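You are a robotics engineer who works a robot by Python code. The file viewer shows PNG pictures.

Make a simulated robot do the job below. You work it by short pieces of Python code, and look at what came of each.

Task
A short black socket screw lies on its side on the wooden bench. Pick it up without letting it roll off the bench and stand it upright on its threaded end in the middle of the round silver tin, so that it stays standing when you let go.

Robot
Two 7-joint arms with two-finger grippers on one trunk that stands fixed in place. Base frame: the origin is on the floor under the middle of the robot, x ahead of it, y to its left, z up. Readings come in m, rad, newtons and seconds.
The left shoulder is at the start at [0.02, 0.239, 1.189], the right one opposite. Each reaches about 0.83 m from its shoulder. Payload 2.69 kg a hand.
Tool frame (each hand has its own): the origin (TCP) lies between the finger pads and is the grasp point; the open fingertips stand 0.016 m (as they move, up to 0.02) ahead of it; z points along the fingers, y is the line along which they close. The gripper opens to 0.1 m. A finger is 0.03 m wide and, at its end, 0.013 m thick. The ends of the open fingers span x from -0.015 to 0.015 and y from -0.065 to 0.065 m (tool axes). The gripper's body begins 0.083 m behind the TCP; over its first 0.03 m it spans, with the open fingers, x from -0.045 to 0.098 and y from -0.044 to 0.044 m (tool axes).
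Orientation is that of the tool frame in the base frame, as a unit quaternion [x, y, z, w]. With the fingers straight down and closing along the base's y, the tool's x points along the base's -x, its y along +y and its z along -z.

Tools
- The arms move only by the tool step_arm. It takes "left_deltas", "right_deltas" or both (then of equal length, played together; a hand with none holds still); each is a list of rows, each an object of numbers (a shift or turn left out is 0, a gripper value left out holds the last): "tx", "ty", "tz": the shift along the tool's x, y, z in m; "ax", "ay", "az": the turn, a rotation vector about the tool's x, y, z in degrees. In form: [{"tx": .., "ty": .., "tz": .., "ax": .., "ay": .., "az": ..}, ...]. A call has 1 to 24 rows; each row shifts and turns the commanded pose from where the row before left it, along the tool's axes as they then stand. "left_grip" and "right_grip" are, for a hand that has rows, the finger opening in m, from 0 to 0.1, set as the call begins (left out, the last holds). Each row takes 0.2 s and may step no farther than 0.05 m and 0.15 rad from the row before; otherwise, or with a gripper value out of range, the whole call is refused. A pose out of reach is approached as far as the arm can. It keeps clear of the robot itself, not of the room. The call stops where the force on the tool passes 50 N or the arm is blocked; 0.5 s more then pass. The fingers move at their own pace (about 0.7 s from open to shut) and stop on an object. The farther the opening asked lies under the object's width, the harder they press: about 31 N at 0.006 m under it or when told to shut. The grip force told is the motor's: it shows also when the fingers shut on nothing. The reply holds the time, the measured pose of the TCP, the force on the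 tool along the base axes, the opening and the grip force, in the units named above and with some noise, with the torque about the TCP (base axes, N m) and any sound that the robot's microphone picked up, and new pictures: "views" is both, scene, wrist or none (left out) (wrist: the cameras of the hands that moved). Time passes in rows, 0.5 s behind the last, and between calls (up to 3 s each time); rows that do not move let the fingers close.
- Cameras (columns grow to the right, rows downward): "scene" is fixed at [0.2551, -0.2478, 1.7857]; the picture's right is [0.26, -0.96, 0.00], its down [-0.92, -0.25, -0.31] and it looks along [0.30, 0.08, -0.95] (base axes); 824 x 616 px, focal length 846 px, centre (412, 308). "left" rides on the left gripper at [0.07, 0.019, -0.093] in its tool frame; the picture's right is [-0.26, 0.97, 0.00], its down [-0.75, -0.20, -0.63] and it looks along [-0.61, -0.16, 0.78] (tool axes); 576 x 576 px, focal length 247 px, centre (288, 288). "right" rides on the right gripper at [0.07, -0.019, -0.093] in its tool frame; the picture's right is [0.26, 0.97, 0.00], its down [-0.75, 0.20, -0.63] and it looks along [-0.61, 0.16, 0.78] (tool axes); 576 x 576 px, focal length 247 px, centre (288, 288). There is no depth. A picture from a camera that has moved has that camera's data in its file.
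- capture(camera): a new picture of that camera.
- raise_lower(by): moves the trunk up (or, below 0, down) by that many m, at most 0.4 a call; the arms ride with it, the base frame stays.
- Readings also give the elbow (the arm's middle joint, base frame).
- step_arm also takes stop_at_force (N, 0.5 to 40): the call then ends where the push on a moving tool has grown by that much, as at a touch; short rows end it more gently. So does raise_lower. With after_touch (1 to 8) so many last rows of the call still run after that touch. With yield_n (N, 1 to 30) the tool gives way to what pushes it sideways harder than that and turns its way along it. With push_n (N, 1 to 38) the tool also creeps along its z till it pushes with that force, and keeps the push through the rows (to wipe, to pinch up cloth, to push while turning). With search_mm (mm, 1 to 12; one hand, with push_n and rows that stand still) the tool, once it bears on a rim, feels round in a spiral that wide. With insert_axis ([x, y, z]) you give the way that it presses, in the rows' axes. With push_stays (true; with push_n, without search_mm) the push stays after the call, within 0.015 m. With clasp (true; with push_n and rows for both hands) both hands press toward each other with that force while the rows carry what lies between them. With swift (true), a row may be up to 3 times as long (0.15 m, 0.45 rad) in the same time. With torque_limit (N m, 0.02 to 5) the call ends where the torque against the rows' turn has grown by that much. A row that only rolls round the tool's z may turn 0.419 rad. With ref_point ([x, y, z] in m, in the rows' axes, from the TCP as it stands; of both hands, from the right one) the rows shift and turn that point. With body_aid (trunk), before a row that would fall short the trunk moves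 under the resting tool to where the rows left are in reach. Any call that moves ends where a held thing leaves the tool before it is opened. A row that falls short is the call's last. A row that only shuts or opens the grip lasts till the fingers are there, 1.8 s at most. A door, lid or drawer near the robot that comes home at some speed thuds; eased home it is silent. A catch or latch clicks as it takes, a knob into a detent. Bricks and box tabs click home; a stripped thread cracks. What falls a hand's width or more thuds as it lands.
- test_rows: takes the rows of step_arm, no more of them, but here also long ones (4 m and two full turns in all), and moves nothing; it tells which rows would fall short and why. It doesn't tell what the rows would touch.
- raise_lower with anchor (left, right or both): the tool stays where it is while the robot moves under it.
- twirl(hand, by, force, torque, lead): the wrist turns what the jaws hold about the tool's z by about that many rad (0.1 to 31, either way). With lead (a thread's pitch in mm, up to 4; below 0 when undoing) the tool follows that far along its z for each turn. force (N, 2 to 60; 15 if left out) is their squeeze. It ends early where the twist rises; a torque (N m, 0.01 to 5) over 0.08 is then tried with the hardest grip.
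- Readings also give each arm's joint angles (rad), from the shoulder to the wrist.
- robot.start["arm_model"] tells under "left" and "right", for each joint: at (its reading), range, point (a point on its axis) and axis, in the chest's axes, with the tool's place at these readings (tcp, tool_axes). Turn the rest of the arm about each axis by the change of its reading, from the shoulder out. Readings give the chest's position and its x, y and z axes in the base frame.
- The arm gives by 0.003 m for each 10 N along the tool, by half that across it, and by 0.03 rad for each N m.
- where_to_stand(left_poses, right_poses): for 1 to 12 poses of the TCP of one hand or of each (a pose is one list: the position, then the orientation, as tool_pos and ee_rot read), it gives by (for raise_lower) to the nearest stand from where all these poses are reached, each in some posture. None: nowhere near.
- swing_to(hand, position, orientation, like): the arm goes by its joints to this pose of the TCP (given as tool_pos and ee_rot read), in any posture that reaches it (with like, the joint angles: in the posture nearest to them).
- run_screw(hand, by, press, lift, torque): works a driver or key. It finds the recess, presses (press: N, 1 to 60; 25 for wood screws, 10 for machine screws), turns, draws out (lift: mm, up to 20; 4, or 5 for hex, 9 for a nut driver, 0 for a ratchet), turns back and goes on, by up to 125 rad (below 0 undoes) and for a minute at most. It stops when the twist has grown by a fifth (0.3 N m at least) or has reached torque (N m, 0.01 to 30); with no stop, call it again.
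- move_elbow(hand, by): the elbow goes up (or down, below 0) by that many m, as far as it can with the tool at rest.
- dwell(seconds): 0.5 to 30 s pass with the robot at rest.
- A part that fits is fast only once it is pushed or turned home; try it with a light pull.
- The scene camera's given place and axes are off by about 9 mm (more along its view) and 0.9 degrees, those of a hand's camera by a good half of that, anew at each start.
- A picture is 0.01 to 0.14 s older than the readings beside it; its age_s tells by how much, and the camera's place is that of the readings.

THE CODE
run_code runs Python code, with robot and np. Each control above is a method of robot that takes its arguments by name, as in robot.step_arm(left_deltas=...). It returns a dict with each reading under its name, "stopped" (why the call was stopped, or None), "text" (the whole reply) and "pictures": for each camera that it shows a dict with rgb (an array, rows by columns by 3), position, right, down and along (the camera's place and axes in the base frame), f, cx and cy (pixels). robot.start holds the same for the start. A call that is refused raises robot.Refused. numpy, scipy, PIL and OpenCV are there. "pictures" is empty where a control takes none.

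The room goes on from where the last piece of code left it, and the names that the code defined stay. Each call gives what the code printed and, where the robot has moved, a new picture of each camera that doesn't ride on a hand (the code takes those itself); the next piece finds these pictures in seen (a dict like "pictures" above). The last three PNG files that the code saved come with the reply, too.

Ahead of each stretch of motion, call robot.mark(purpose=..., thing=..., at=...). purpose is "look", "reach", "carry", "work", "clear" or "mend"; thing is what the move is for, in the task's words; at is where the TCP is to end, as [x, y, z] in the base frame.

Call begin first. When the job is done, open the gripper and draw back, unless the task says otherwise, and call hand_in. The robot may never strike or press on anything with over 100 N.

Request:
begin()

```text
The code runs in /workdir/runs/start0.
clock: 0.0
left_tool_pos: [0.4293, 0.0333, 1.1321]
left_ee_rot: [0.0, 1.0, 0.001, 0.0]
left_force: [0.5, -0.2, 0.1]
left_wrist_torque: [0.0, -0.02, 0.01]
left_width: 0.0998
left_finger_force: 0.0
left_joint angles: [2.695, -0.115, 0.539, 1.649, -0.166, -1.044, 0.62]
left_elbow: [0.1818, 0.1875, 1.4631]
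right_tool_pos: [0.3408, -0.4262, 1.15]
right_ee_rot: [0.0, 1.0, 0.001, -0.01]
right_force: [-0.3, 0.2, -0.8]
right_wrist_torque: [0.01, -0.01, 0.01]
right_width: 0.1001
right_finger_force: 0.2
right_joint angles: [3.0, 0.14, -0.522, 1.963, -0.059, -0.993, -0.503]
right_elbow: [0.0916, -0.2975, 1.5022]
trunk travel left (down, up): [-0.416, 0.274]
chest position: [0.0195, -0.0, 1.1879]
chest axes: [[0.9999, 0.0004, -0.0172], [-0.0004, 1.0, 0.0001], [0.0172, 0.0, 0.9999]]
at 0 s; pictures: scene
```

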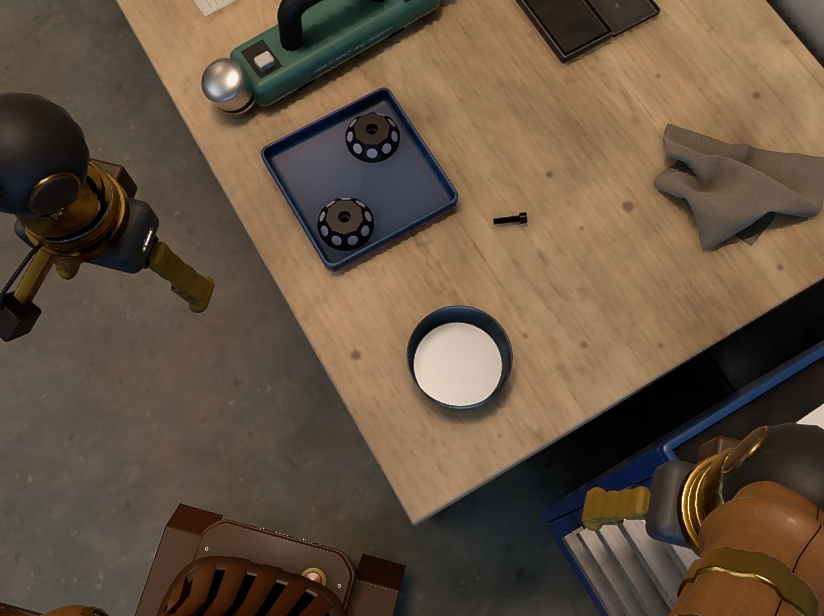

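```python
from PIL import Image
import json
print({k:(v if k not in('pictures',) else list(v)) for k,v in robot.start.items()})
P={}
for c in ['scene','left','right']:
    r=robot.capture(camera=c)
    p=r['pictures'][c]; P[c]=p
    print(c,{k:v for k,v in p.items() if k!='rgb'})
im=Image.fromarray(P['scene']['rgb'])
im.crop((390,180,570,430)).resize((900,1250),Image.LANCZOS).save('z.png')
Image.fromarray(P['left']['rgb']).save('l.png')
Image.fromarray(P['right']['rgb']).save('r.png')
```

```text
{'stopped': None, 'text': 'clock: 0.0\nleft_tool_pos: [0.4293, 0.0333, 1.1321]\nleft_ee_rot: [0.0, 1.0, 0.001, 0.0]\nleft_force: [0.5, -0.2, 0.1]\nleft_wrist_torque: [0.0, -0.02, 0.01]\nleft_width: 0.0998\nleft_finger_force: 0.0\nleft_joint angles: [2.695, -0.115, 0.539, 1.649, -0.166, -1.044, 0.62]\nleft_elbow: [0.1818, 0.1875, 1.4631]\nright_tool_pos: [0.3408, -0.4262, 1.15]\nright_ee_rot: [0.0, 1.0, 0.001, -0.01]\nright_force: [-0.3, 0.2, -0.8]\nright_wrist_torque: [0.01, -0.01, 0.01]\nright_width: 0.1001\nright_finger_force: 0.2\nright_joint angles: [3.0, 0.14, -0.522, 1.963, -0.059, -0.993, -0.503]\nright_elbow: [0.0916, -0.2975, 1.5022]\ntrunk travel left (down, up): [-0.416, 0.274]\nchest position: [0.0195, -0.0, 1.1879]\nchest axes: [[0.9999, 0.0004, -0.0172], [-0.0004, 1.0, 0.0001], [0.0172, 0.0, 0.9999]]', 'clock': 0.0, 'left_tool_pos': [0.4293, 0.0333, 1.1321], 'left_ee_rot': [0.0, 1.0, 0.001, 0.0], 'left_force': [0.5, -0.2, 0.1], 'left_wrist_torque': [0.0, -0.02, 0.01], 'left_width': 0.0998, 'left_finger_force': 0.0, 'left_joint angles': [2.695, -0.115, 0.539, 1.649, -0.166, -1.044, 0.62], 'left_elbow': [0.1818, 0.1875, 1.4631], 'right_tool_pos': [0.3408, -0.4262, 1.15], 'right_ee_rot': [0.0, 1.0, 0.001, -0.01], 'right_force': [-0.3, 0.2, -0.8], 'right_wrist_torque':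 [0.01, -0.01, 0.01], 'right_width': 0.1001, 'right_finger_force': 0.2, 'right_joint angles': [3.0, 0.14, -0.522, 1.963, -0.059, -0.993, -0.503], 'right_elbow': [0.0916, -0.2975, 1.5022], 'trunk travel left (down, up)': [-0.416, 0.274], 'chest position': [0.0195, -0.0, 1.1879], 'chest axes': [[0.9999, 0.0004, -0.0172], [-0.0004, 1.0, 0.0001], [0.0172, 0.0, 0.9999]], 'pictures': ['scene', 'right', 'left'], 'arm_model': {'left': {'at': [2.69426, -0.11589, 0.54, 1.64881, -0.16668, -1.04283, 0.61942], 'range': [[-1.15192, 2.96706], [-0.40143, 2.56563], [-2.56563, 2.56563], [0.03491, 2.51327], [-2.86234, 2.86234], [-2.00713, 2.00713], [-3.00197, 3.00197]], 'point': [[-0.0005, 0.1699, 0.0004], [-0.0005, 0.2389, 0.0004], [0.0396, 0.2277, 0.0877], [0.1554, 0.1865, 0.2793], [0.2379, 0.1343, 0.2592], [0.3837, 0.0331, 0.1619], [0.3855, 0.0332, 0.1069]], 'axis': [[0.0, -1.0, 0.0001], [-0.9089, 0.0, 0.417], [-0.4142, 0.1156, -0.9028], [0.5086, 0.852, -0.1243], [-0.7202, 0.5001, 0.4808], [-0.5798, -0.8145, -0.0214], [-0.0338, -0.0022, 0.9994]], 'slides': [False, False, False, False, False, False, False], 'tcp': [0.3906, 0.0335, -0.043], 'tool_axes': [[-0.9994, -0.0005, -0.0338], [-0.0005, 1.0, 0.0022], [0.0338, 0.0022, -0.9994]]}, 'right': {'at': [3.00057, 0.1398, -0.52116, 1.9628, -0.05917, -0.99292, -0.50335], 'range': [[-1.15192, 2.96706], [-0.40143, 2.56563], [-2.56563, 2.56563], [0.03491, 2.51327], [-2.86234, 2.86234], [-2.00713, 2.00713], [-3.00197, 3.00197]], 'point': [[-0.0005, -0.1697, 0.0004], [-0.0005, -0.2387, 0.0004], [0.0114, -0.2522, 0.0955], [0.0642, -0.2982, 0.3121], [0.1477, -0.3459, 0.2857], [0.2976, -0.4274, 0.1768], [0.2983, -0.4272, 0.1218]], 'axis': [[0.0, -1.0, 0.0001], [0.9923, 0.0, -0.1235], [0.1223, -0.1393, 0.9827], [0.5089, 0.8588, 0.0584], [0.7407, -0.4024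, -0.5381], [-0.4821, -0.8761, -0.0085], [0.0126, 0.0027, -0.9999]], 'slides': [False, False, False, False, False, False, False], 'tcp': [0.3002, -0.4268, -0.0282], 'tool_axes': [[-0.9999, -0.0002, -0.0126], [-0.0003, 1.0, 0.0027], [0.0126, 0.0027, -0.9999]]}}}
scene {'position': array([ 0.2551, -0.2478,  1.7857]), 'right': array([ 0.2636, -0.9646,  0.    ]), 'down': array([-0.9161, -0.2503, -0.3132]), 'along': array([ 0.3021,  0.0825, -0.9497]), 'f': 846.2, 'cx': 412.0, 'cy': 308.0, 'age_s': 0.055}
left {'position': array([0.3601, 0.0524, 1.2242]), 'right': array([0.2575, 0.9663, 0.0032]), 'down': array([ 0.7506, -0.2021,  0.6291]), 'along': array([ 0.6085, -0.1596, -0.7773]), 'f': 247.3, 'cx': 288.0, 'cy': 288.0, 'age_s': 0.04}
right {'position': array([ 0.2721, -0.4444,  1.2437]), 'right': array([-0.258 ,  0.9661,  0.0078]), 'down': array([0.7641, 0.1992, 0.6137]), 'along': array([ 0.5913,  0.1643, -0.7896]), 'f': 247.3, 'cx': 288.0, 'cy': 288.0, 'age_s': 0.047}
at 0 s; pictures: z.png, l.png, r.png
```

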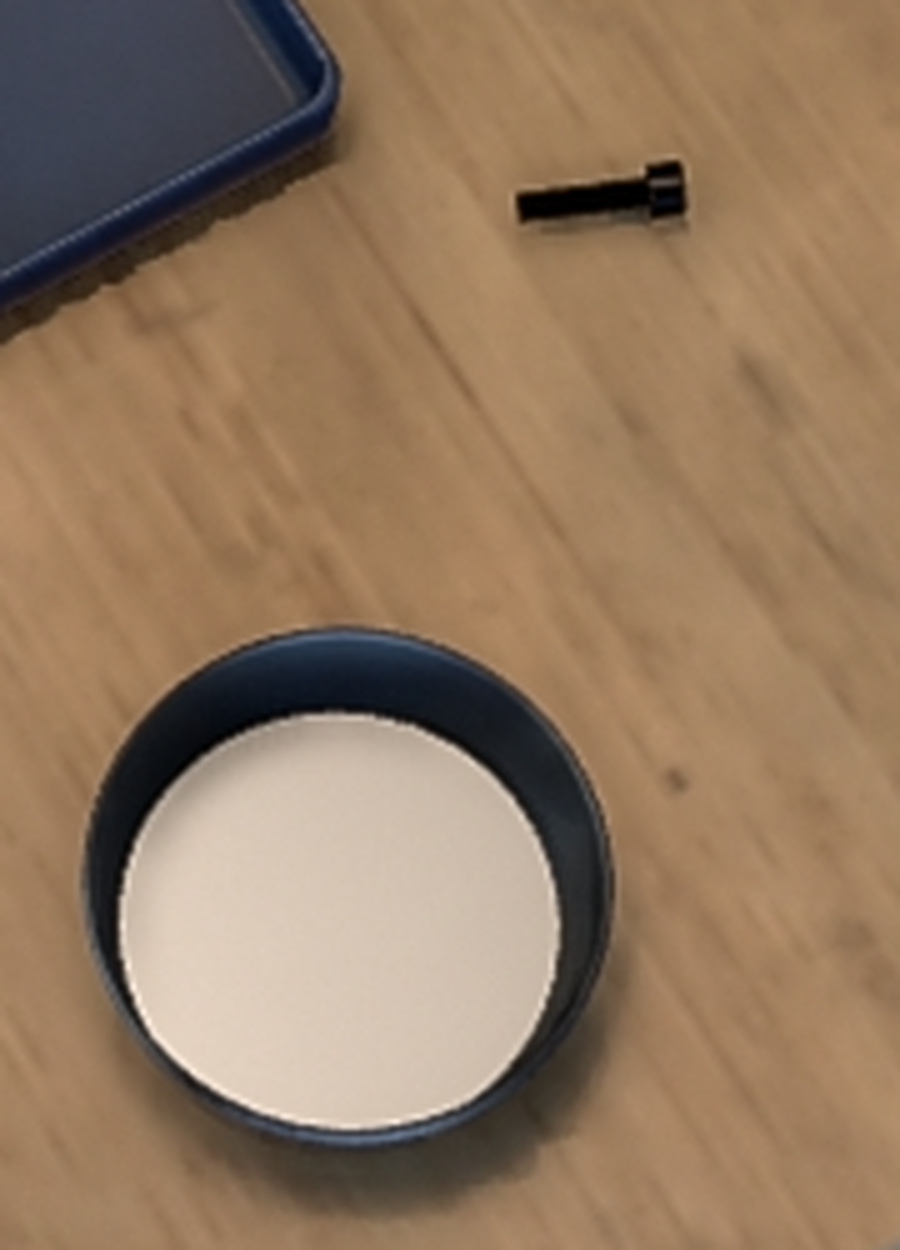

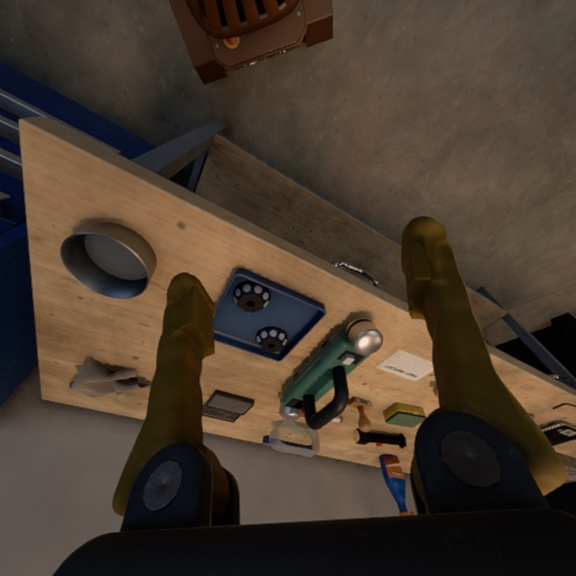

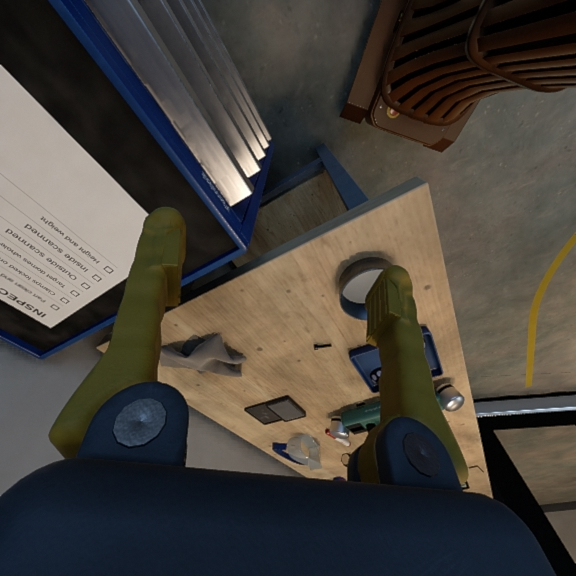

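```python
def ray(p,u,v):
    d=np.array(p['along'])+np.array(p['right'])*(u-p['cx'])/p['f']+np.array(p['down'])*(v-p['cy'])/p['f']
    return np.array(p['position']),d/np.linalg.norm(d)
def tri(obs):
    A=np.zeros((3,3));b=np.zeros(3)
    for p,u,v in obs:
        o,d=ray(p,u,v);M=np.eye(3)-np.outer(d,d);A+=M;b+=M@o
    x=np.linalg.solve(A,b)
    return x,[np.round(proj(p,x)-[u,v],1) for p,u,v in obs]
def proj(p,x):
    d=np.array(x)-p['position'];z=d@p['along']
    return np.stack([p['cx']+p['f']*(d@p['right'])/z,p['cy']+p['f']*(d@p['down'])/z],-1)
def onz(p,u,v,z):
    o,d=ray(p,u,v);return o+d*(z-o[2])/d[2]
def crop(p,box,s,name):
    im=Image.fromarray(p['rgb']).crop(box);im=im.resize((im.width*s,im.height*s),Image.BICUBIC);im.save(name);return im
S,L,R=P['scene'],P['left'],P['right']
print(tri([(S,414,524),(L,20,119),(R,428,182)]))
print(tri([(S,510,219),(R,322,346)]))
print(tri([(S,355.5,355),(L,181,225)]))
crop(L,(40,195,190,315),7,'l.png');crop(R,(295,235,425,365),7,'r.png');crop(S,(485,200,535,240),20,'z.png')
```

```text
(array([ 0.31209644, -0.23549077,  0.89680349]), [array([1.1, 2.9]), array([2.1, 1.4]), array([0.7, 1.1])])
(array([ 0.67766381, -0.25233929,  0.88620254]), [array([ 1.8, -0.9]), array([ 0.9, -0.5])])
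(array([ 0.46615437, -0.12686594,  0.90439701]), [array([-0.2,  1.7]), array([0.7, 1.2])])
at 0 s; pictures: l.png, r.png, z.png
```

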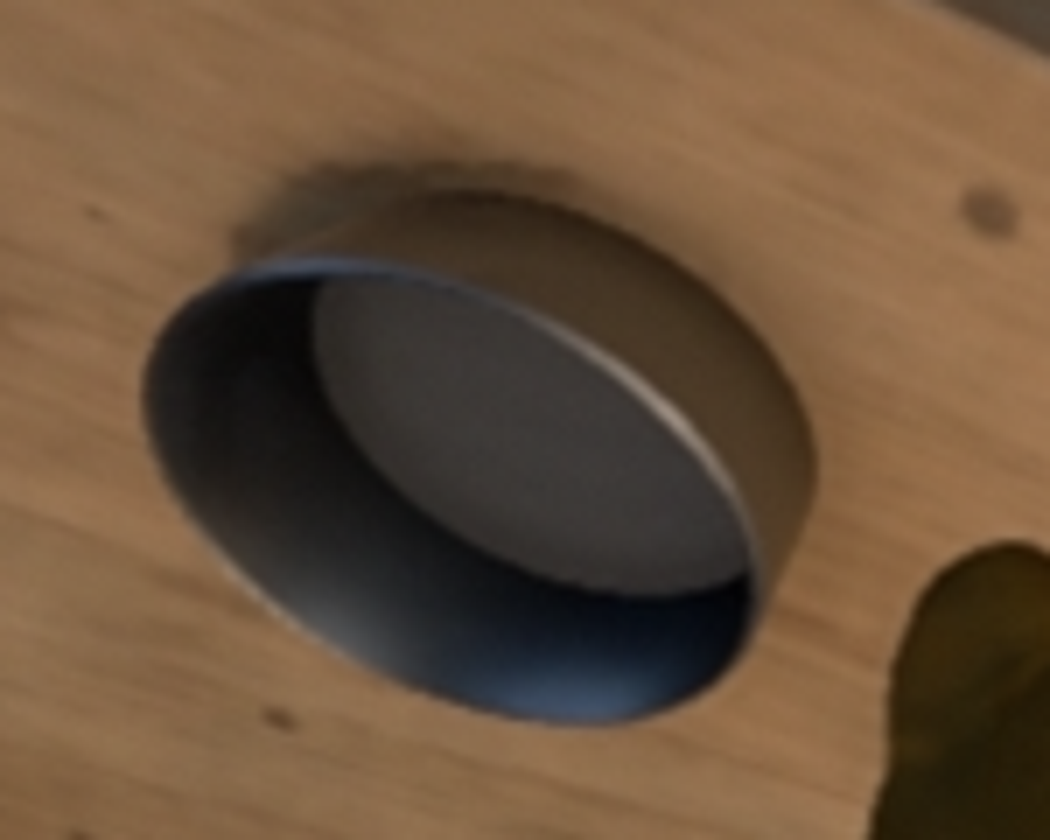

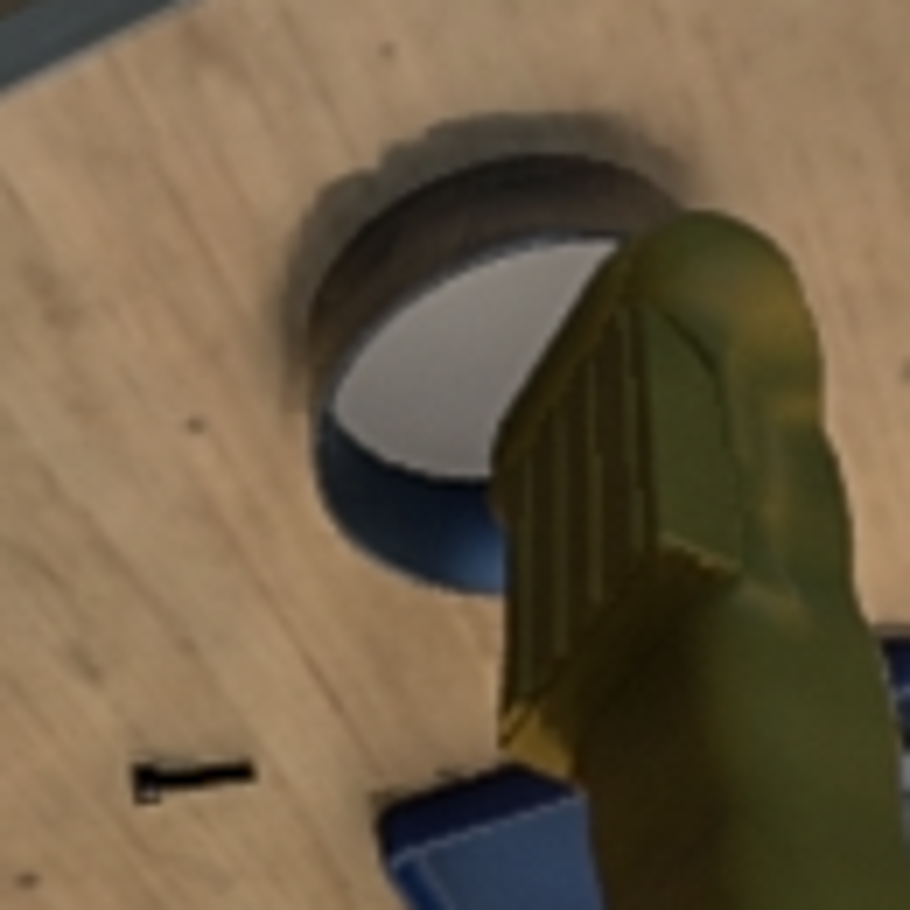

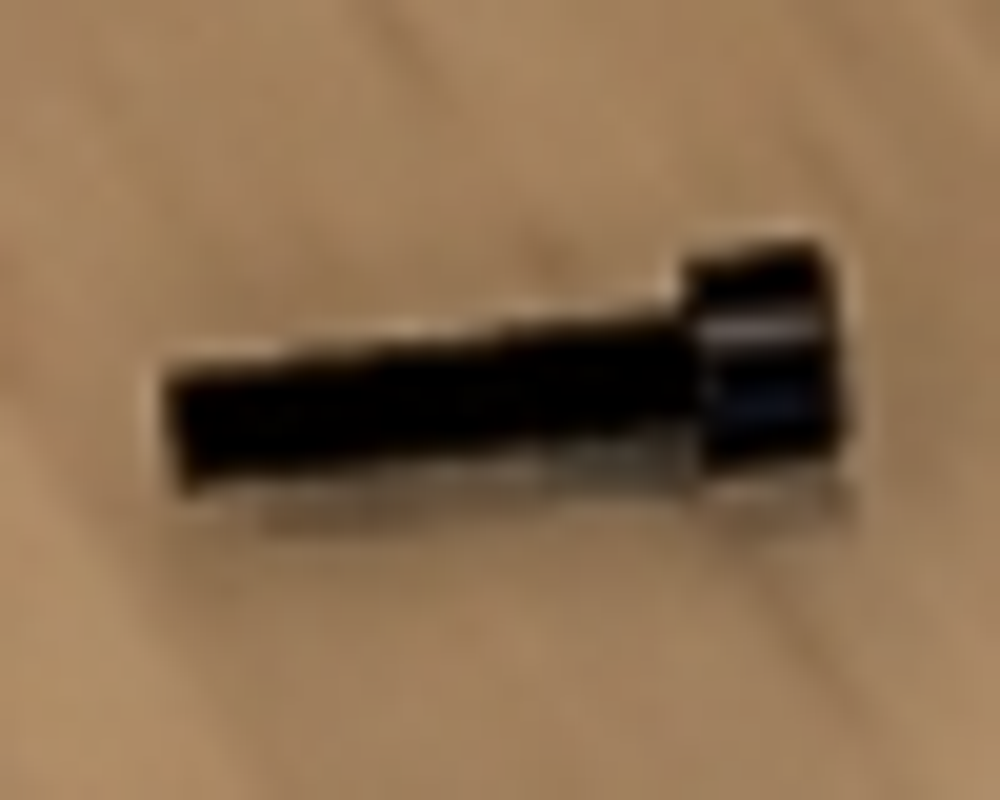

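```python
def gcrop(p,box,s,name=None,g=0.6):
    a=(255*(p['rgb']/255.)**g).astype(np.uint8)
    im=Image.fromarray(a).crop(box);im=im.resize((im.width*s,im.height*s),Image.BICUBIC)
    if name: im.save(name)
    return im
gcrop(R,(40,190,490,500),3,'r.png')
gcrop(L,(100,200,576,540),3,'l.png')
a=gcrop(S,(90,190,230,330),6);b=gcrop(S,(570,430,710,570),6)
c=Image.new('RGB',(1680,840));c.paste(a,(0,0));c.paste(b,(840,0));c.save('z.png')
```

```text
at 0 s; pictures: r.png, l.png, z.png
```

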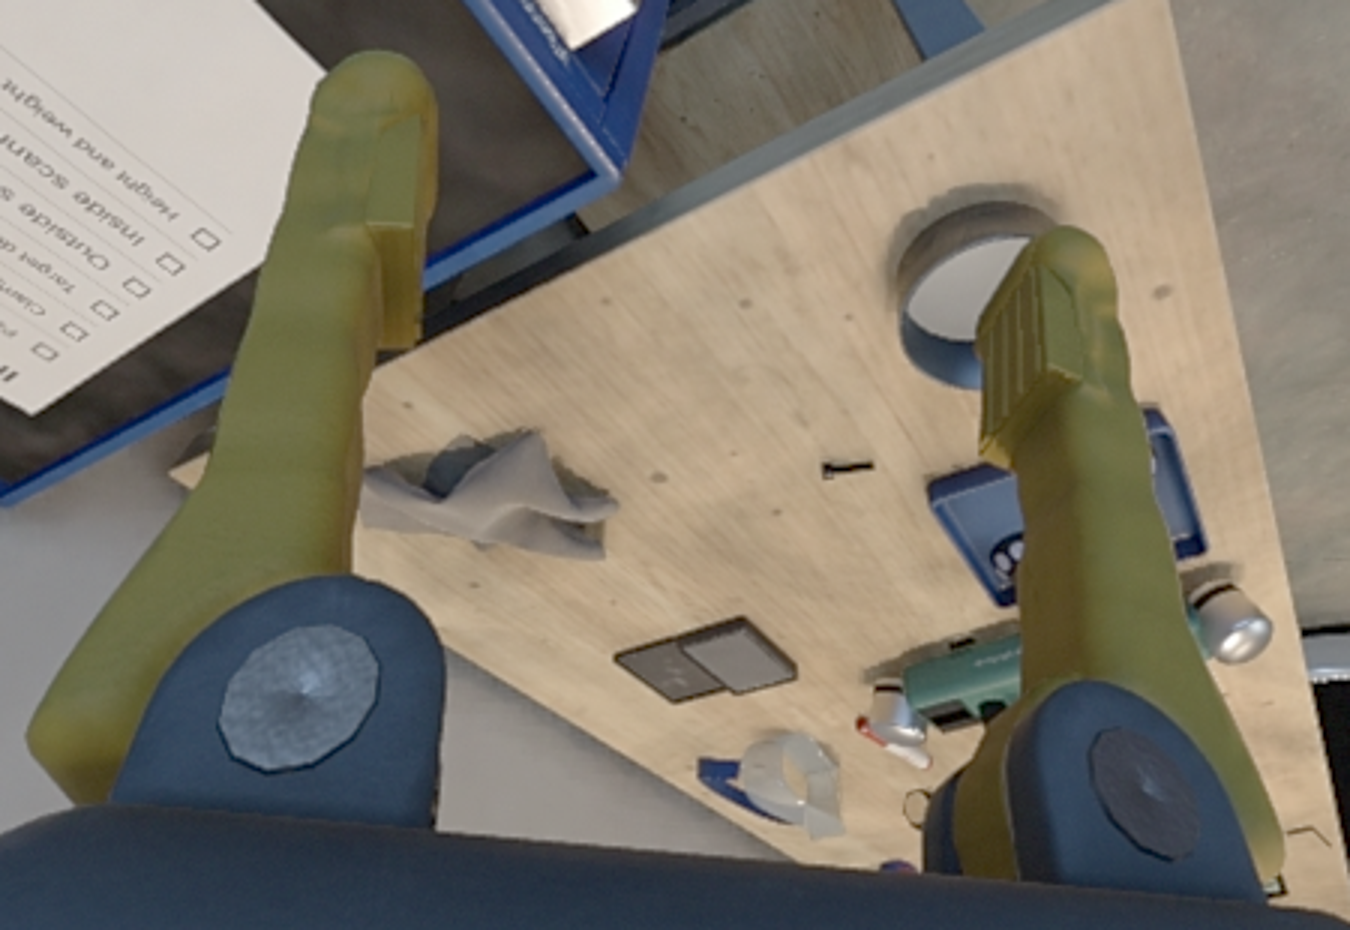

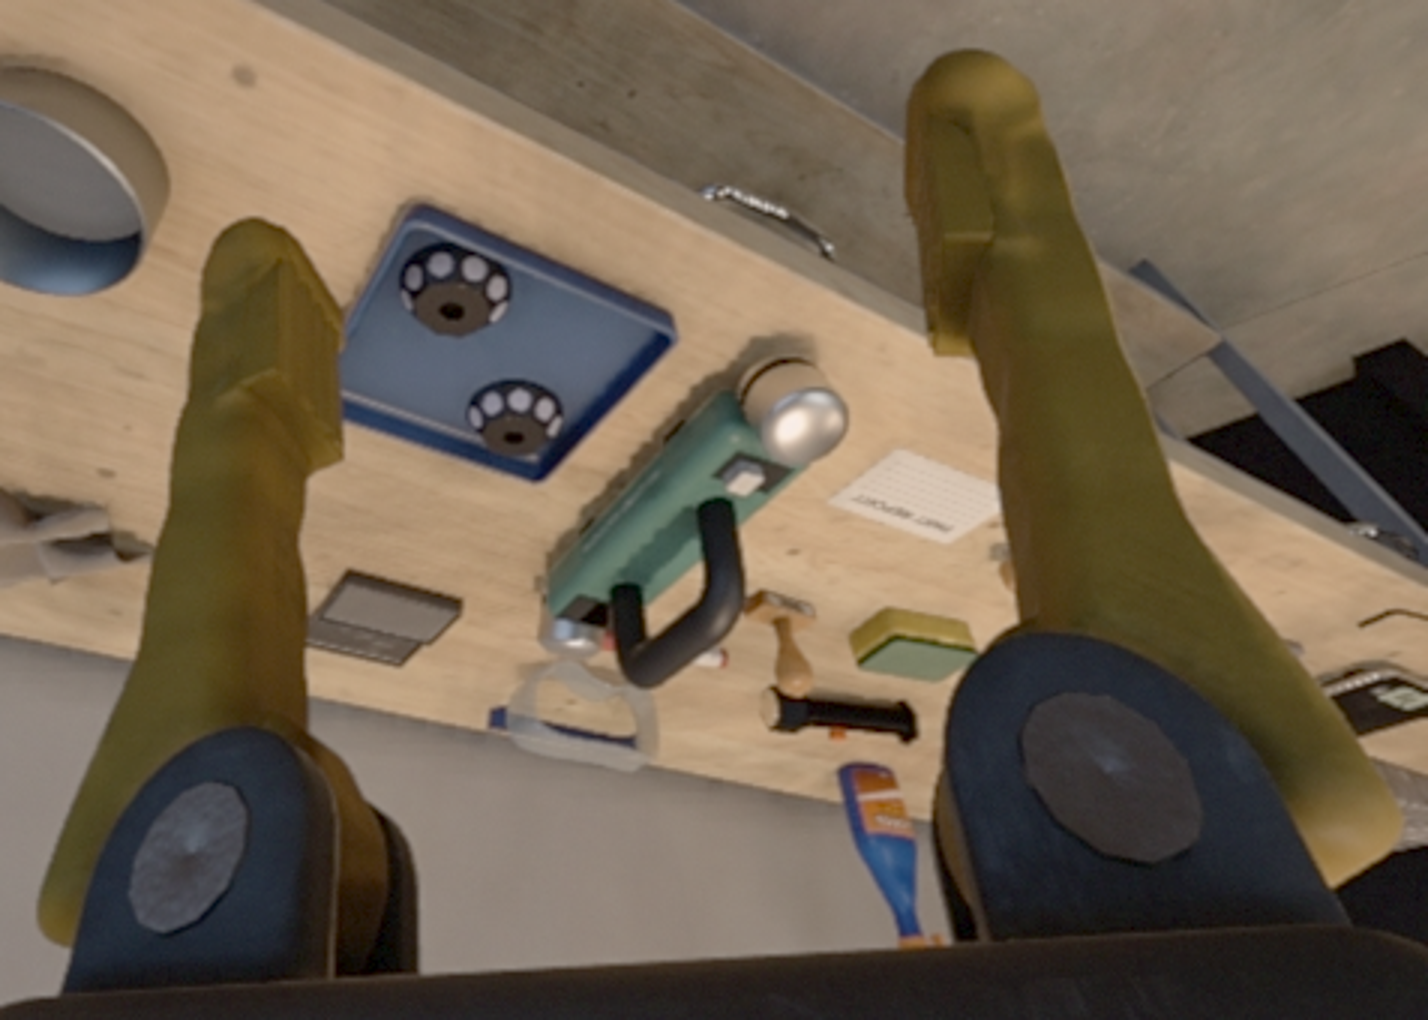

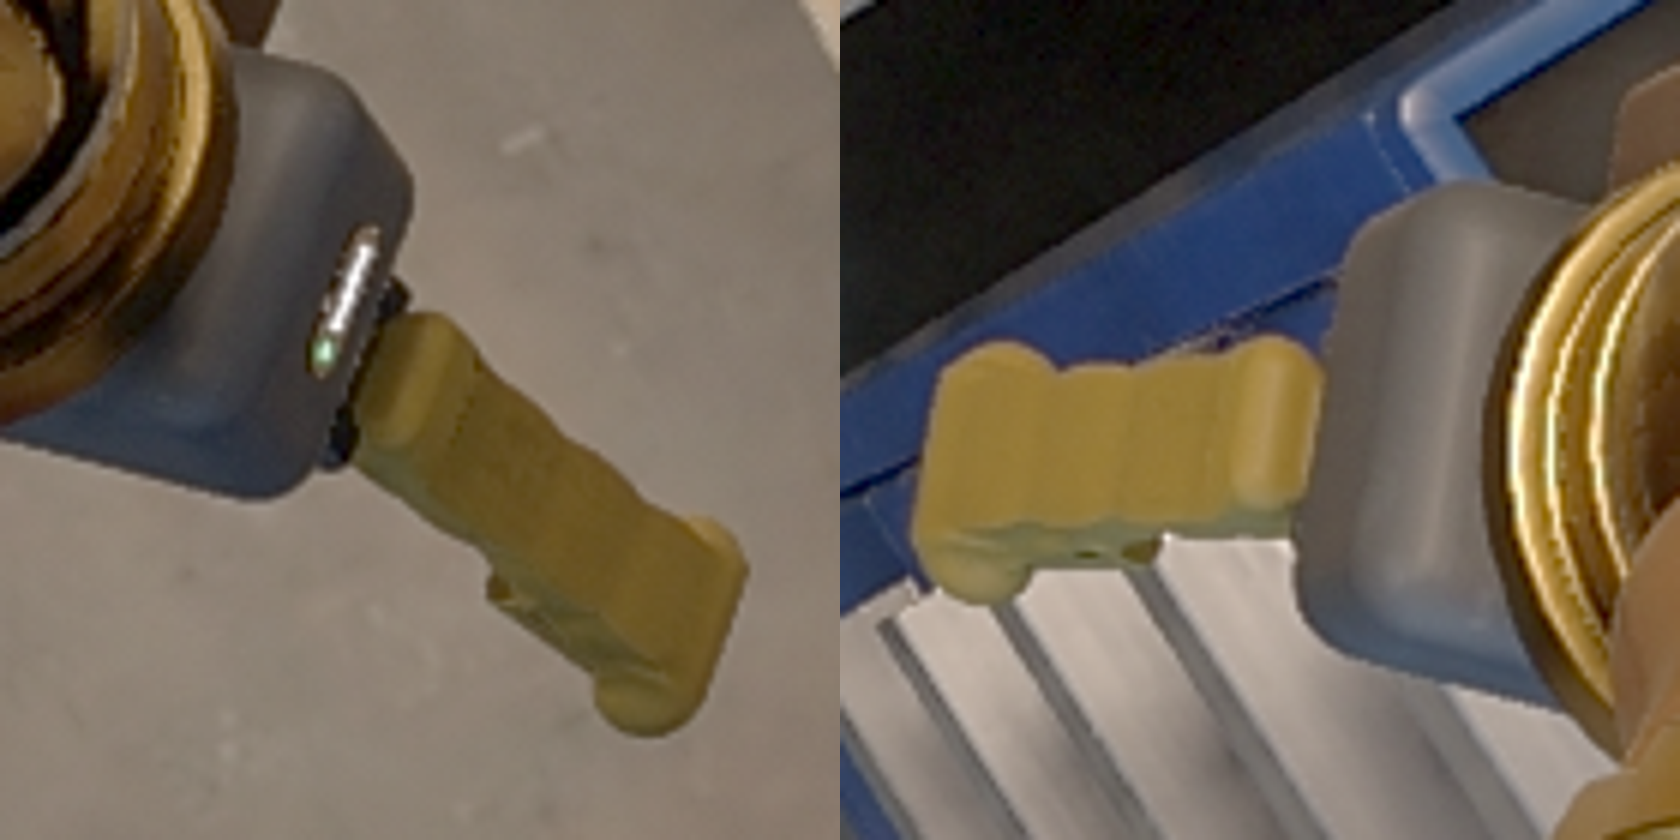

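```python
from scipy.spatial.transform import Rotation as Rot, Slerp
from scipy.optimize import least_squares
import cv2
r=robot.capture(camera='right');print(r['text'])
st=robot.start
def tocam(p,pos,q):
    M=Rot.from_quat(q).as_matrix()
    return dict(position=M.T@(p['position']-pos),right=M.T@p['right'],down=M.T@p['down'],along=M.T@p['along'],f=p['f'],cx=p['cx'],cy=p['cy'])
CR=tocam(st['pictures']['right'],np.array(st['right_tool_pos']),st['right_ee_rot']);print(CR)
mir=lambda c:{k:(v*np.array([1,-1,1]) if isinstance(v,np.ndarray) else v) for k,v in c.items()}
CM=mir(CR)
for a,b in [((390,313.3),(178.3,265)),((386.7,280),(180,228.3)),((366.7,339),(179.3,305.7)),((396,278),(165,226)),((423,454),(141,421))]:
    print(tri([(CR,*a),(CM,*b)]))
# tin
rimS=np.array([(340,627),(200,675),(110,780),(82,880),(110,990),(200,1100),(350,1147),(480,1110),(580,1000),(615,880),(580,765),(480,665)])/5+[390,180]
floS=np.array([(340,712),(210,752),(140,835),(119,920),(150,1025),(240,1105),(350,1130),(470,1090),(540,1010),(561,920),(530,815),(450,742)])/5+[390,180]
rimL=np.array([(142,390),(180,305),(320,257),(480,295),(620,370),(720,470),(765,580),(720,680),(590,725),(420,690),(280,620),(180,510)])/7+[40,195]
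floL=np.array([(313,320),(335,410),(400,490),(500,560),(640,597),(740,578)])/7+[40,195]
rimR=np.array([(610,232),(500,248),(400,310),(335,385),(314,450),(345,530),(420,580),(490,595)])/7+[295,235]
def circ(pts):
    A=np.c_[2*pts[:,:2],np.ones(len(pts))];b=(pts[:,:2]**2).sum(1);s=np.linalg.lstsq(A,b,rcond=None)[0]
    rr=np.sqrt(s[2]+s[0]**2+s[1]**2);return np.round([s[0],s[1],rr,np.std(np.linalg.norm(pts[:,:2]-s[:2],axis=1))],4)
for z in [.92,.93,.94,.95]:
    print('rim',z,[circ(np.array([onz(c,*u,z) for u in U])) for c,U in[(S,rimS),(L,rimL),(R,rimR)]])
for z in [.89,.9,.91]:
    print('floor',z,[circ(np.array([onz(c,*u,z) for u in U])) for c,U in[(S,floS),(L,floL)]])
for z in [.89,.9]:
    print(onz(S,485+172/20,200+430/20,z),onz(S,485+838/20,200+348/20,z+.003),onz(R,295+255/7,235+770/7,z),onz(R,295+134/7,235+783/7,z+.003))
```

```text
taken
{'position': array([ 0.07056044, -0.01801396, -0.09234361]), 'right': array([ 2.58085069e-01,  9.66108507e-01, -7.06940799e-04]), 'down': array([-0.75167842,  0.20044216, -0.62845814]), 'along': array([-0.60697544,  0.16273246,  0.77794428]), 'f': 247.3, 'cx': 288.0, 'cy': 288.0}
(array([ 0.00948079,  0.04431105, -0.01541387]), [array([ 0.5, -2.1]), array([-0.3,  2.4])])
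(array([0.00889181, 0.05269681, 0.01220349]), [array([ 0.6, -1.8]), array([-0.2,  2.2])])
(array([-0.01302749,  0.04478208, -0.01291774]), [array([-0. ,  0.4]), array([ 0.1, -0.4])])
(array([0.00643699, 0.06134695, 0.01802386]), [array([-0.2,  0.6]), array([ 0.1, -0.7])])
(array([ 0.00961796,  0.03387066, -0.06965602]), [array([-0.2, -1.5]), array([-0.6,  1.8])])
rim 0.92 [array([ 0.4919, -0.2354,  0.056 ,  0.0007]), array([ 0.4926, -0.261 ,  0.0592,  0.0007]), array([ 0.4946, -0.2302,  0.0572,  0.0006])]
rim 0.93 [array([ 0.4891, -0.2355,  0.0553,  0.0007]), array([ 0.4882, -0.2507,  0.0573,  0.0006]), array([ 0.4877, -0.2368,  0.0554,  0.0005])]
rim 0.94 [array([ 0.4864, -0.2357,  0.0547,  0.0007]), array([ 0.4839, -0.2404,  0.0553,  0.0006]), array([ 0.4808, -0.2434,  0.0537,  0.0005])]
rim 0.95 [array([ 0.4836, -0.2358,  0.054 ,  0.0007]), array([ 0.4795, -0.2301,  0.0534,  0.0006]), array([ 0.474 , -0.25  ,  0.0519,  0.0005])]
floor 0.89 [array([ 0.4917, -0.2353,  0.0475,  0.0005]), array([ 4.893e-01, -2.519e-01,  4.990e-02,  2.000e-04])]
floor 0.9 [array([ 0.4891, -0.2354,  0.047 ,  0.0005]), array([ 4.854e-01, -2.428e-01,  4.840e-02,  2.000e-04])]
floor 0.91 [array([ 0.4865, -0.2355,  0.0464,  0.0005]), array([ 4.815e-01, -2.336e-01,  4.690e-02,  2.000e-04])]
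[ 0.66617506 -0.23309234  0.89      ] [ 0.67990942 -0.26892267  0.893     ] [ 0.66699541 -0.23666223  0.89      ] [ 0.67909265 -0.27315271  0.893     ]
[ 0.66158563 -0.23325654  0.9       ] [ 0.67515072 -0.26868605  0.903     ] [ 0.65583071 -0.2425355   0.9       ] [ 0.6674875  -0.27803572  0.903     ]
at 0 s; pictures: none, as the robot has not moved
```

```python
np.set_printoptions(precision=4,suppress=True)
UP=np.array([0,0,1.])
def frame(az,th):
    # tool x has heading az (deg); tool z leans th deg toward that heading
    s=np.array([np.cos(np.radians(az)),np.sin(np.radians(az)),0]);t=np.radians(th)
    z=s*np.sin(t)-UP*np.cos(t);x=s*np.cos(t)+UP*np.sin(t)
    return Rot.from_matrix(np.c_[x,np.cross(z,x),z])
def rows_from(poses,p0,R0):
    rows=[]
    for p,Rr in poses:
        d=R0.inv().apply(p-p0);a=(R0.inv()*Rr).as_rotvec(degrees=True)
        rows.append(dict(tx=float(d[0]),ty=float(d[1]),tz=float(d[2]),ax=float(a[0]),ay=float(a[1]),az=float(a[2])));p0,R0=p,Rr
    return rows
p0=np.array(st['right_tool_pos']);R0=Rot.from_quat(st['right_ee_rot'])
head=np.array([0.674,-0.267,0.9]);AZ=110.5
Rg=frame(AZ,45);pg=head+[0.005,-0.012,0.02];pp=pg+[0.01,-0.03,0.07]
tin=np.array([0.487,-0.238,0.9])
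print(robot.test_rows(right_deltas=rows_from([(pp,Rg),(pg,Rg)],p0,R0))['text'])
for az in [110,135,160,180,210,240]:
    Rp=frame(az,-40)
    print(az,robot.test_rows(right_deltas=rows_from([(pp,Rg),(pg,Rg),(pg+[0,0,.08],Rg),(tin+[0,0,.11],Rp),(tin+[0,0,.04],Rp)],p0,R0))['text'])
    print(robot.where_to_stand(right_poses=[list(pg)+list(Rg.as_quat()),list(tin+[0,0,.04])+list(Rp.as_quat())])['text'])
```

```text
right hand would fall short: row 1, 2 (row 1: the arm is stretched; short by 0.153 m and 0.524 rad; no clear posture reaches the last pose from here; with body_aid the robot looks for a place from which the rows are in reach)
110 right hand would fall short: row 1, 2, 3, 4 (row 1: the arm is stretched; short by 0.153 m and 0.524 rad; another posture of the arm reaches the last pose; with body_aid the robot looks for a place from which the rows are in reach)
by: None
135 right hand would fall short: row 1, 2, 3, 4 (row 1: the arm is stretched; short by 0.153 m and 0.524 rad; another posture of the arm reaches the last pose; with body_aid the robot looks for a place from which the rows are in reach)
by: None
160 right hand would fall short: row 1, 2, 3, 4 (row 1: the arm is stretched; short by 0.153 m and 0.524 rad; another posture of the arm reaches the last pose; with body_aid the robot looks for a place from which the rows are in reach)
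by: None
180 right hand would fall short: row 1, 2, 3, 4 (row 1: the arm is stretched; short by 0.153 m and 0.524 rad; another posture of the arm reaches the last pose; with body_aid the robot looks for a place from which the rows are in reach)
by: None
210 right hand would fall short: row 1, 2, 3, 4 (row 1: the arm is stretched; short by 0.153 m and 0.524 rad; another posture of the arm reaches the last pose; with body_aid the robot looks for a place from which the rows are in reach)
by: None
240 right hand would fall short: row 1, 2, 3, 4 (row 1: the arm is stretched; short by 0.153 m and 0.524 rad; another posture of the arm reaches the last pose; with body_aid the robot looks for a place from which the rows are in reach)
by: None
at 0 s; pictures: scene
```

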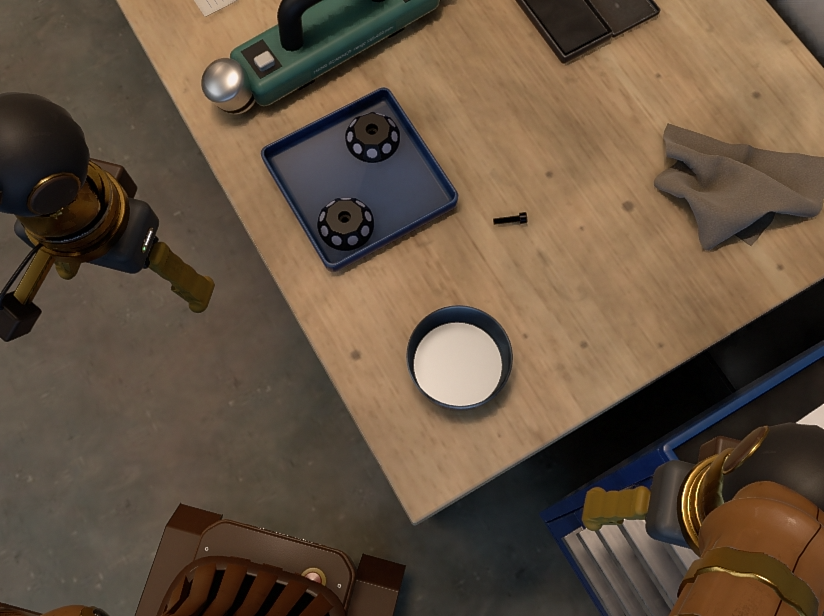

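```python
AM=st['arm_model']['right']
def fk(q,am=AM,allp=False):
    T=np.eye(4);pts=[]
    for i in range(7):
        a=np.array(am['axis'][i]);a=a/np.linalg.norm(a);p=np.array(am['point'][i])
        pts.append(T[:3,:3]@p+T[:3,3])
        M=Rot.from_rotvec(a*(q[i]-am['at'][i])).as_matrix();E=np.eye(4);E[:3,:3]=M;E[:3,3]=p-M@p;T=T@E
    tcp=T[:3,:3]@am['tcp']+T[:3,3];Rm=T[:3,:3]@np.array(am['tool_axes']).T
    return (tcp,Rm,np.array(pts)) if allp else (tcp,Rm)
q=np.array(AM['at'])
for e in [0.035,0.1,0.2,0.3,0.4,0.5,0.6,0.8]:
    q[3]=e;t,_,pts=fk(q,allp=True);print(e,np.linalg.norm(pts[5]-pts[1]),np.linalg.norm(t-pts[5]))
print(np.array(st['chest axes']).T@fk(st['right_joint angles'])[0]+st['chest position'],st['right_tool_pos'])
def frame2(az,th,ph):
    s=np.array([np.cos(np.radians(az)),np.sin(np.radians(az)),0])
    return Rot.from_rotvec(-s*np.radians(ph))*frame(az,th)
print(frame2(AZ,0,15).as_matrix()[:,2])
for th in [-45,-30,-15,0,15,30]:
    out=[]
    for ph in [0,4,8,12,16,20,25,30]:
        Rr=frame2(AZ,th,ph);p=head+[0,0,.007]-Rr.apply([0,0,.01])
        out.append((ph,robot.where_to_stand(right_poses=[list(p)+list(Rr.as_quat())]).get('by')))
    print(th,out)
```

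```text
0.035 0.6210993109506149 0.20501736511817725
0.1 0.6223420875173035 0.20501736511817722
0.2 0.6229723695997694 0.2050173651181773
0.3 0.6220480013866453 0.20501736511817728
0.4 0.6195713043014298 0.20501736511817728
0.5 0.6155484985526755 0.2050173651181773
0.6 0.6099896884193985 0.2050173651181773
0.8 0.5943237403903935 0.20501736511817728
[ 0.3191 -0.4269  1.1542] [0.3408, -0.4262, 1.15]
[ 0.2424  0.0906 -0.9659]
-45 [(0, None), (4, None), (8, -0.1), (12, -0.1), (16, -0.1), (20, -0.1), (25, -0.1), (30, -0.1)]
-30 [(0, None), (4, None), (8, None), (12, -0.1), (16, -0.1), (20, -0.1), (25, -0.1), (30, -0.1)]
-15 [(0, None), (4, None), (8, None), (12, None), (16, -0.1), (20, -0.1), (25, -0.1), (30, -0.1)]
0 [(0, None), (4, None), (8, None), (12, None), (16, None), (20, -0.1), (25, -0.1), (30, -0.1)]
15 [(0, None), (4, None), (8, None), (12, None), (16, None), (20, None), (25, None), (30, -0.1)]
30 [(0, None), (4, None), (8, None), (12, None), (16, None), (20, None), (25, None), (30, None)]
at 0 s; pictures: scene
```

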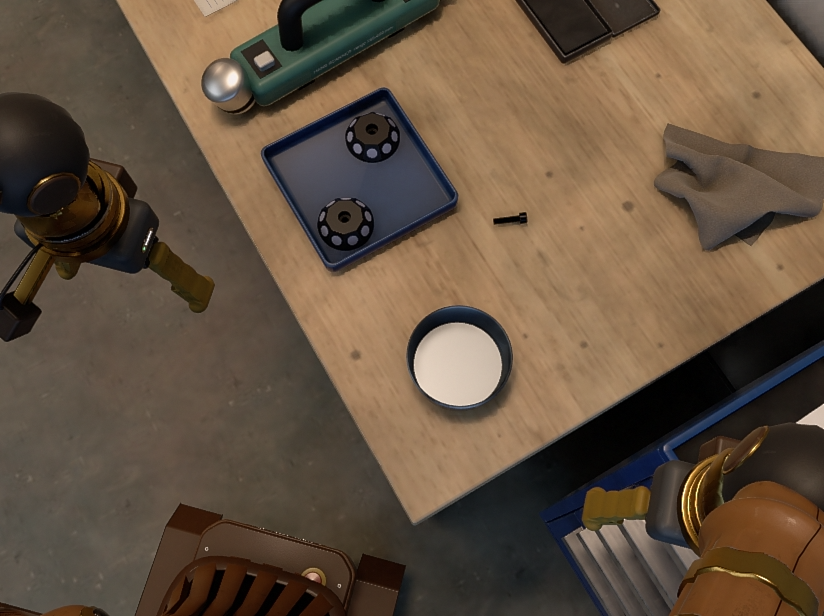

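```python
for az in [AZ,AZ+180]:
  for th in [-45,-30,-15,0,15]:
    for ph in [0,4,8,12,16,20,25,30]:
        Rr=frame2(AZ,th,ph)
        if az!=AZ: Rr=Rr*Rot.from_rotvec([0,0,np.pi])
        p=head+[0,0,.007]-Rr.apply([0,0,.01])
        w=p-Rr.apply([0,0,.205]);p=p+[0,0,1.19-w[2]]
        t=robot.test_rows(right_deltas=rows_from([(p,Rr)],p0,R0))['text']
        print(az,th,ph,round(np.linalg.norm(w[:2]-[.02,-.239]),3),t[:120])
        if 'short' not in t: break
```

```text
110.5 -45 0 0.612 right hand would fall short: row 1 (row 1: the arm would meet the robot's body; short by 0.16 m and 0.593 rad; another p
110.5 -45 4 0.601 right hand would fall short: row 1 (row 1: the arm would meet the robot's body; short by 0.158 m and 0.593 rad; another 
110.5 -45 8 0.591 right hand would fall short: row 1 (row 1: the arm would meet the robot's body; short by 0.153 m and 0.576 rad; another 
110.5 -45 12 0.58 right hand would fall short: row 1 (row 1: the arm would meet the robot's body; short by 0.149 m and 0.576 rad; another 
110.5 -45 16 0.57 right hand would fall short: row 1 (row 1: the arm would meet the robot's body; short by 0.144 m and 0.576 rad; another 
110.5 -45 20 0.56 right hand would fall short: row 1 (row 1: the arm would meet the robot's body; short by 0.135 m and 0.576 rad; another 
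110.5 -45 25 0.548 right hand would fall short: row 1 (row 1: the arm would meet the robot's body; short by 0.124 m and 0.524 rad; another 
110.5 -45 30 0.537 right hand would fall short: row 1 (row 1: the arm would meet the robot's body; short by 0.113 m and 0.506 rad; another 
110.5 -30 0 0.621 every row is in reach
110.5 -15 0 0.635 right hand would fall short: row 1 (row 1: the arm is stretched; short by 0.011 m and 0.035 rad; no clear posture reache
110.5 -15 4 0.621 every row is in reach
110.5 0 0 0.655 right hand would fall short: row 1 (row 1: the arm is stretched; short by 0.037 m and 0.105 rad; no clear posture reache
110.5 0 4 0.641 right hand would fall short: row 1 (row 1: the arm is stretched; short by 0.021 m and 0.052 rad; no clear posture reache
110.5 0 8 0.627 every row is in reach
110.5 15 0 0.678 right hand would fall short: row 1 (row 1: the arm is stretched; short by 0.069 m and 0.209 rad; no clear posture reache
110.5 15 4 0.665 right hand would fall short: row 1 (row 1: the arm is stretched; short by 0.055 m and 0.175 rad; no clear posture reache
110.5 15 8 0.653 right hand would fall short: row 1 (row 1: the arm is stretched; short by 0.041 m and 0.122 rad; no clear posture reache
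110.5 15 12 0.64 right hand would fall short: row 1 (row 1: the arm is stretched; short by 0.023 m and 0.07 rad; no clear posture reaches
110.5 15 16 0.628 right hand would fall short: row 1 (row 1: the arm is stretched; short by 0.005 m and 0.017 rad; no clear posture reache
110.5 15 20 0.616 every row is in reach
290.5 -45 0 0.612 every row is in reach
290.5 -30 0 0.621 every row is in reach
290.5 -15 0 0.635 right hand would fall short: row 1 (row 1: the arm is stretched; short by 0.012 m and 0.052 rad; no clear posture reache
290.5 -15 4 0.621 every row is in reach
290.5 0 0 0.655 right hand would fall short: row 1 (row 1: the arm is stretched; short by 0.036 m and 0.175 rad; no clear posture reache
290.5 0 4 0.641 right hand would fall short: row 1 (row 1: the arm is stretched; short by 0.018 m and 0.087 rad; no clear posture reache
290.5 0 8 0.627 every row is in reach
290.5 15 0 0.678 right hand would fall short: row 1 (row 1: the arm is stretched; short by 0.057 m and 0.279 rad; no clear posture reache
290.5 15 4 0.665 right hand would fall short: row 1 (row 1: the arm is stretched; short by 0.043 m and 0.209 rad; no clear posture reache
290.5 15 8 0.653 right hand would fall short: row 1 (row 1: the arm is stretched; short by 0.029 m and 0.14 rad; no clear posture reaches
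290.5 15 12 0.64 right hand would fall short: row 1 (row 1: the arm is stretched; short by 0.015 m and 0.07 rad; no clear posture reaches
290.5 15 16 0.628 every row is in reach
at 0 s; pictures: scene
```

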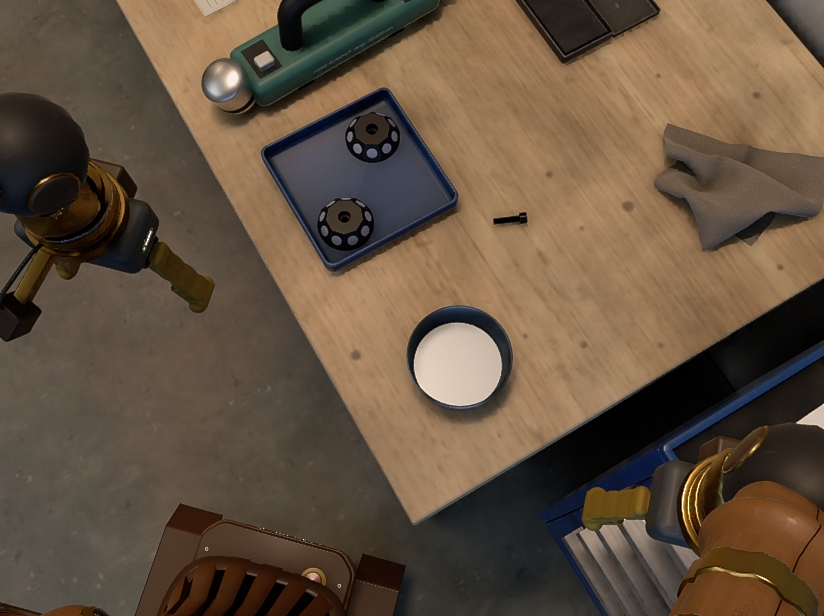

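```python
flip=Rot.from_rotvec([0,0,np.pi])
for fl in [0,1]:
  F=(lambda r:r*flip) if fl else (lambda r:r)
  for th1,ph1 in [(-25,6),(-30,5)]:
    R1=frame2(AZ,th1,ph1);g1=head+[0,0,.007]-R1.apply([.008,0,.01]);pre=g1-R1.apply([0,0,.07])
    print('wrist',np.linalg.norm(g1-R1.apply([0,0,.205])-[.02,-.239,1.189]))
    for az2 in [70,50]:
      h2=np.array([0.62,-0.29,0.907])
      R1b=frame2(az2,th1,ph1);g1b=h2-R1b.apply([.008,0,.01])
      th2=35 if fl else 45
      R2=frame(az2,th2);g2=h2-R2.apply([-.008,0,.01])
      for azp in [110,150,180]:
        Rp=frame(azp,th2-85);gp=tin+[0,0,.036]-Rp.apply([-.008,0,.01])
        seq=[(pre,R1),(g1,R1),(g1b,R1b),(g2,R2),(g2+[0,0,.06],R2),(gp+[0,0,.06],Rp),(gp,Rp)]
        t=robot.test_rows(right_deltas=rows_from([(p,F(r)) for p,r in seq],p0,R0))['text']
        print(fl,th1,ph1,az2,azp,t[:150])
```

```text
wrist 0.6127419335117475
0 -25 6 70 110 right hand would fall short: row 6 (row 6: the arm would meet the robot's body; short by 0.05 m and 0.524 rad; another posture of the arm reaches the 
0 -25 6 70 150 right hand would fall short: row 6 (row 6: the arm would meet the robot's body; short by 0.024 m and 0.314 rad; another posture of the arm reaches the
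0 -25 6 70 180 every row is in reach
0 -25 6 50 110 right hand would fall short: row 3, 6 (row 3: the arm is stretched; short by 0.033 m and 0.576 rad; another posture of the arm reaches the last pose; 
0 -25 6 50 150 right hand would fall short: row 3, 6 (row 3: the arm is stretched; short by 0.033 m and 0.576 rad; another posture of the arm reaches the last pose; 
0 -25 6 50 180 right hand would fall short: row 3 (row 3: the arm is stretched; short by 0.033 m and 0.576 rad; another posture of the arm reaches the last pose; wit
wrist 0.6132882712117244
0 -30 5 70 110 right hand would fall short: row 1 (row 1: the arm would meet the robot's body; short by 0.133 m and 0.436 rad; another posture of the arm reaches the
0 -30 5 70 150 right hand would fall short: row 1 (row 1: the arm would meet the robot's body; short by 0.133 m and 0.436 rad; another posture of the arm reaches the
0 -30 5 70 180 right hand would fall short: row 1 (row 1: the arm would meet the robot's body; short by 0.133 m and 0.436 rad; another posture of the arm reaches the
0 -30 5 50 110 right hand would fall short: row 1, 3, 4, 6 (row 1: the arm would meet the robot's body; short by 0.133 m and 0.436 rad; another posture of the arm re
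0 -30 5 50 150 right hand would fall short: row 1, 3, 4, 6 (row 1: the arm would meet the robot's body; short by 0.133 m and 0.436 rad; another posture of the arm re
0 -30 5 50 180 right hand would fall short: row 1, 3, 4 (row 1: the arm would meet the robot's body; short by 0.133 m and 0.436 rad; another posture of the arm reach
wrist 0.6127419335117475
1 -25 6 70 110 right hand would fall short: row 6 (row 6: the arm would meet the robot's body; short by 0.032 m and 0.332 rad; another posture of the arm reaches the
1 -25 6 70 150 right hand would fall short: row 6 (row 6: the arm would meet the robot's body; short by 0.043 m and 0.541 rad; another posture of the arm reaches the
1 -25 6 70 180 every row is in reach
1 -25 6 50 110 right hand would fall short: row 3, 4 (row 3: the arm is stretched; short by 0.033 m and 0.593 rad; another posture of the arm reaches the last pose; 
1 -25 6 50 150 right hand would fall short: row 3, 4 (row 3: the arm is stretched; short by 0.033 m and 0.593 rad; another posture of the arm reaches the last pose; 
1 -25 6 50 180 right hand would fall short: row 3, 4 (row 3: the arm is stretched; short by 0.033 m and 0.593 rad; another posture of the arm reaches the last pose; 
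wrist 0.6132882712117244
1 -30 5 70 110 right hand would fall short: row 6 (row 6: the arm would meet the robot's body; short by 0.031 m and 0.332 rad; another posture of the arm reaches the
1 -30 5 70 150 right hand would fall short: row 6 (row 6: the arm would meet the robot's body; short by 0.042 m and 0.541 rad; another posture of the arm reaches the
1 -30 5 70 180 every row is in reach
1 -30 5 50 110 right hand would fall short: row 3, 4 (row 3: the arm is stretched; short by 0.043 m and 0.768 rad; another posture of the arm reaches the last pose; 
1 -30 5 50 150 right hand would fall short: row 3, 4 (row 3: the arm is stretched; short by 0.043 m and 0.768 rad; another posture of the arm reaches the last pose; 
1 -30 5 50 180 right hand would fall short: row 3, 4 (row 3: the arm is stretched; short by 0.043 m and 0.768 rad; another posture of the arm reaches the last pose;
at 0 s; pictures: scene
```

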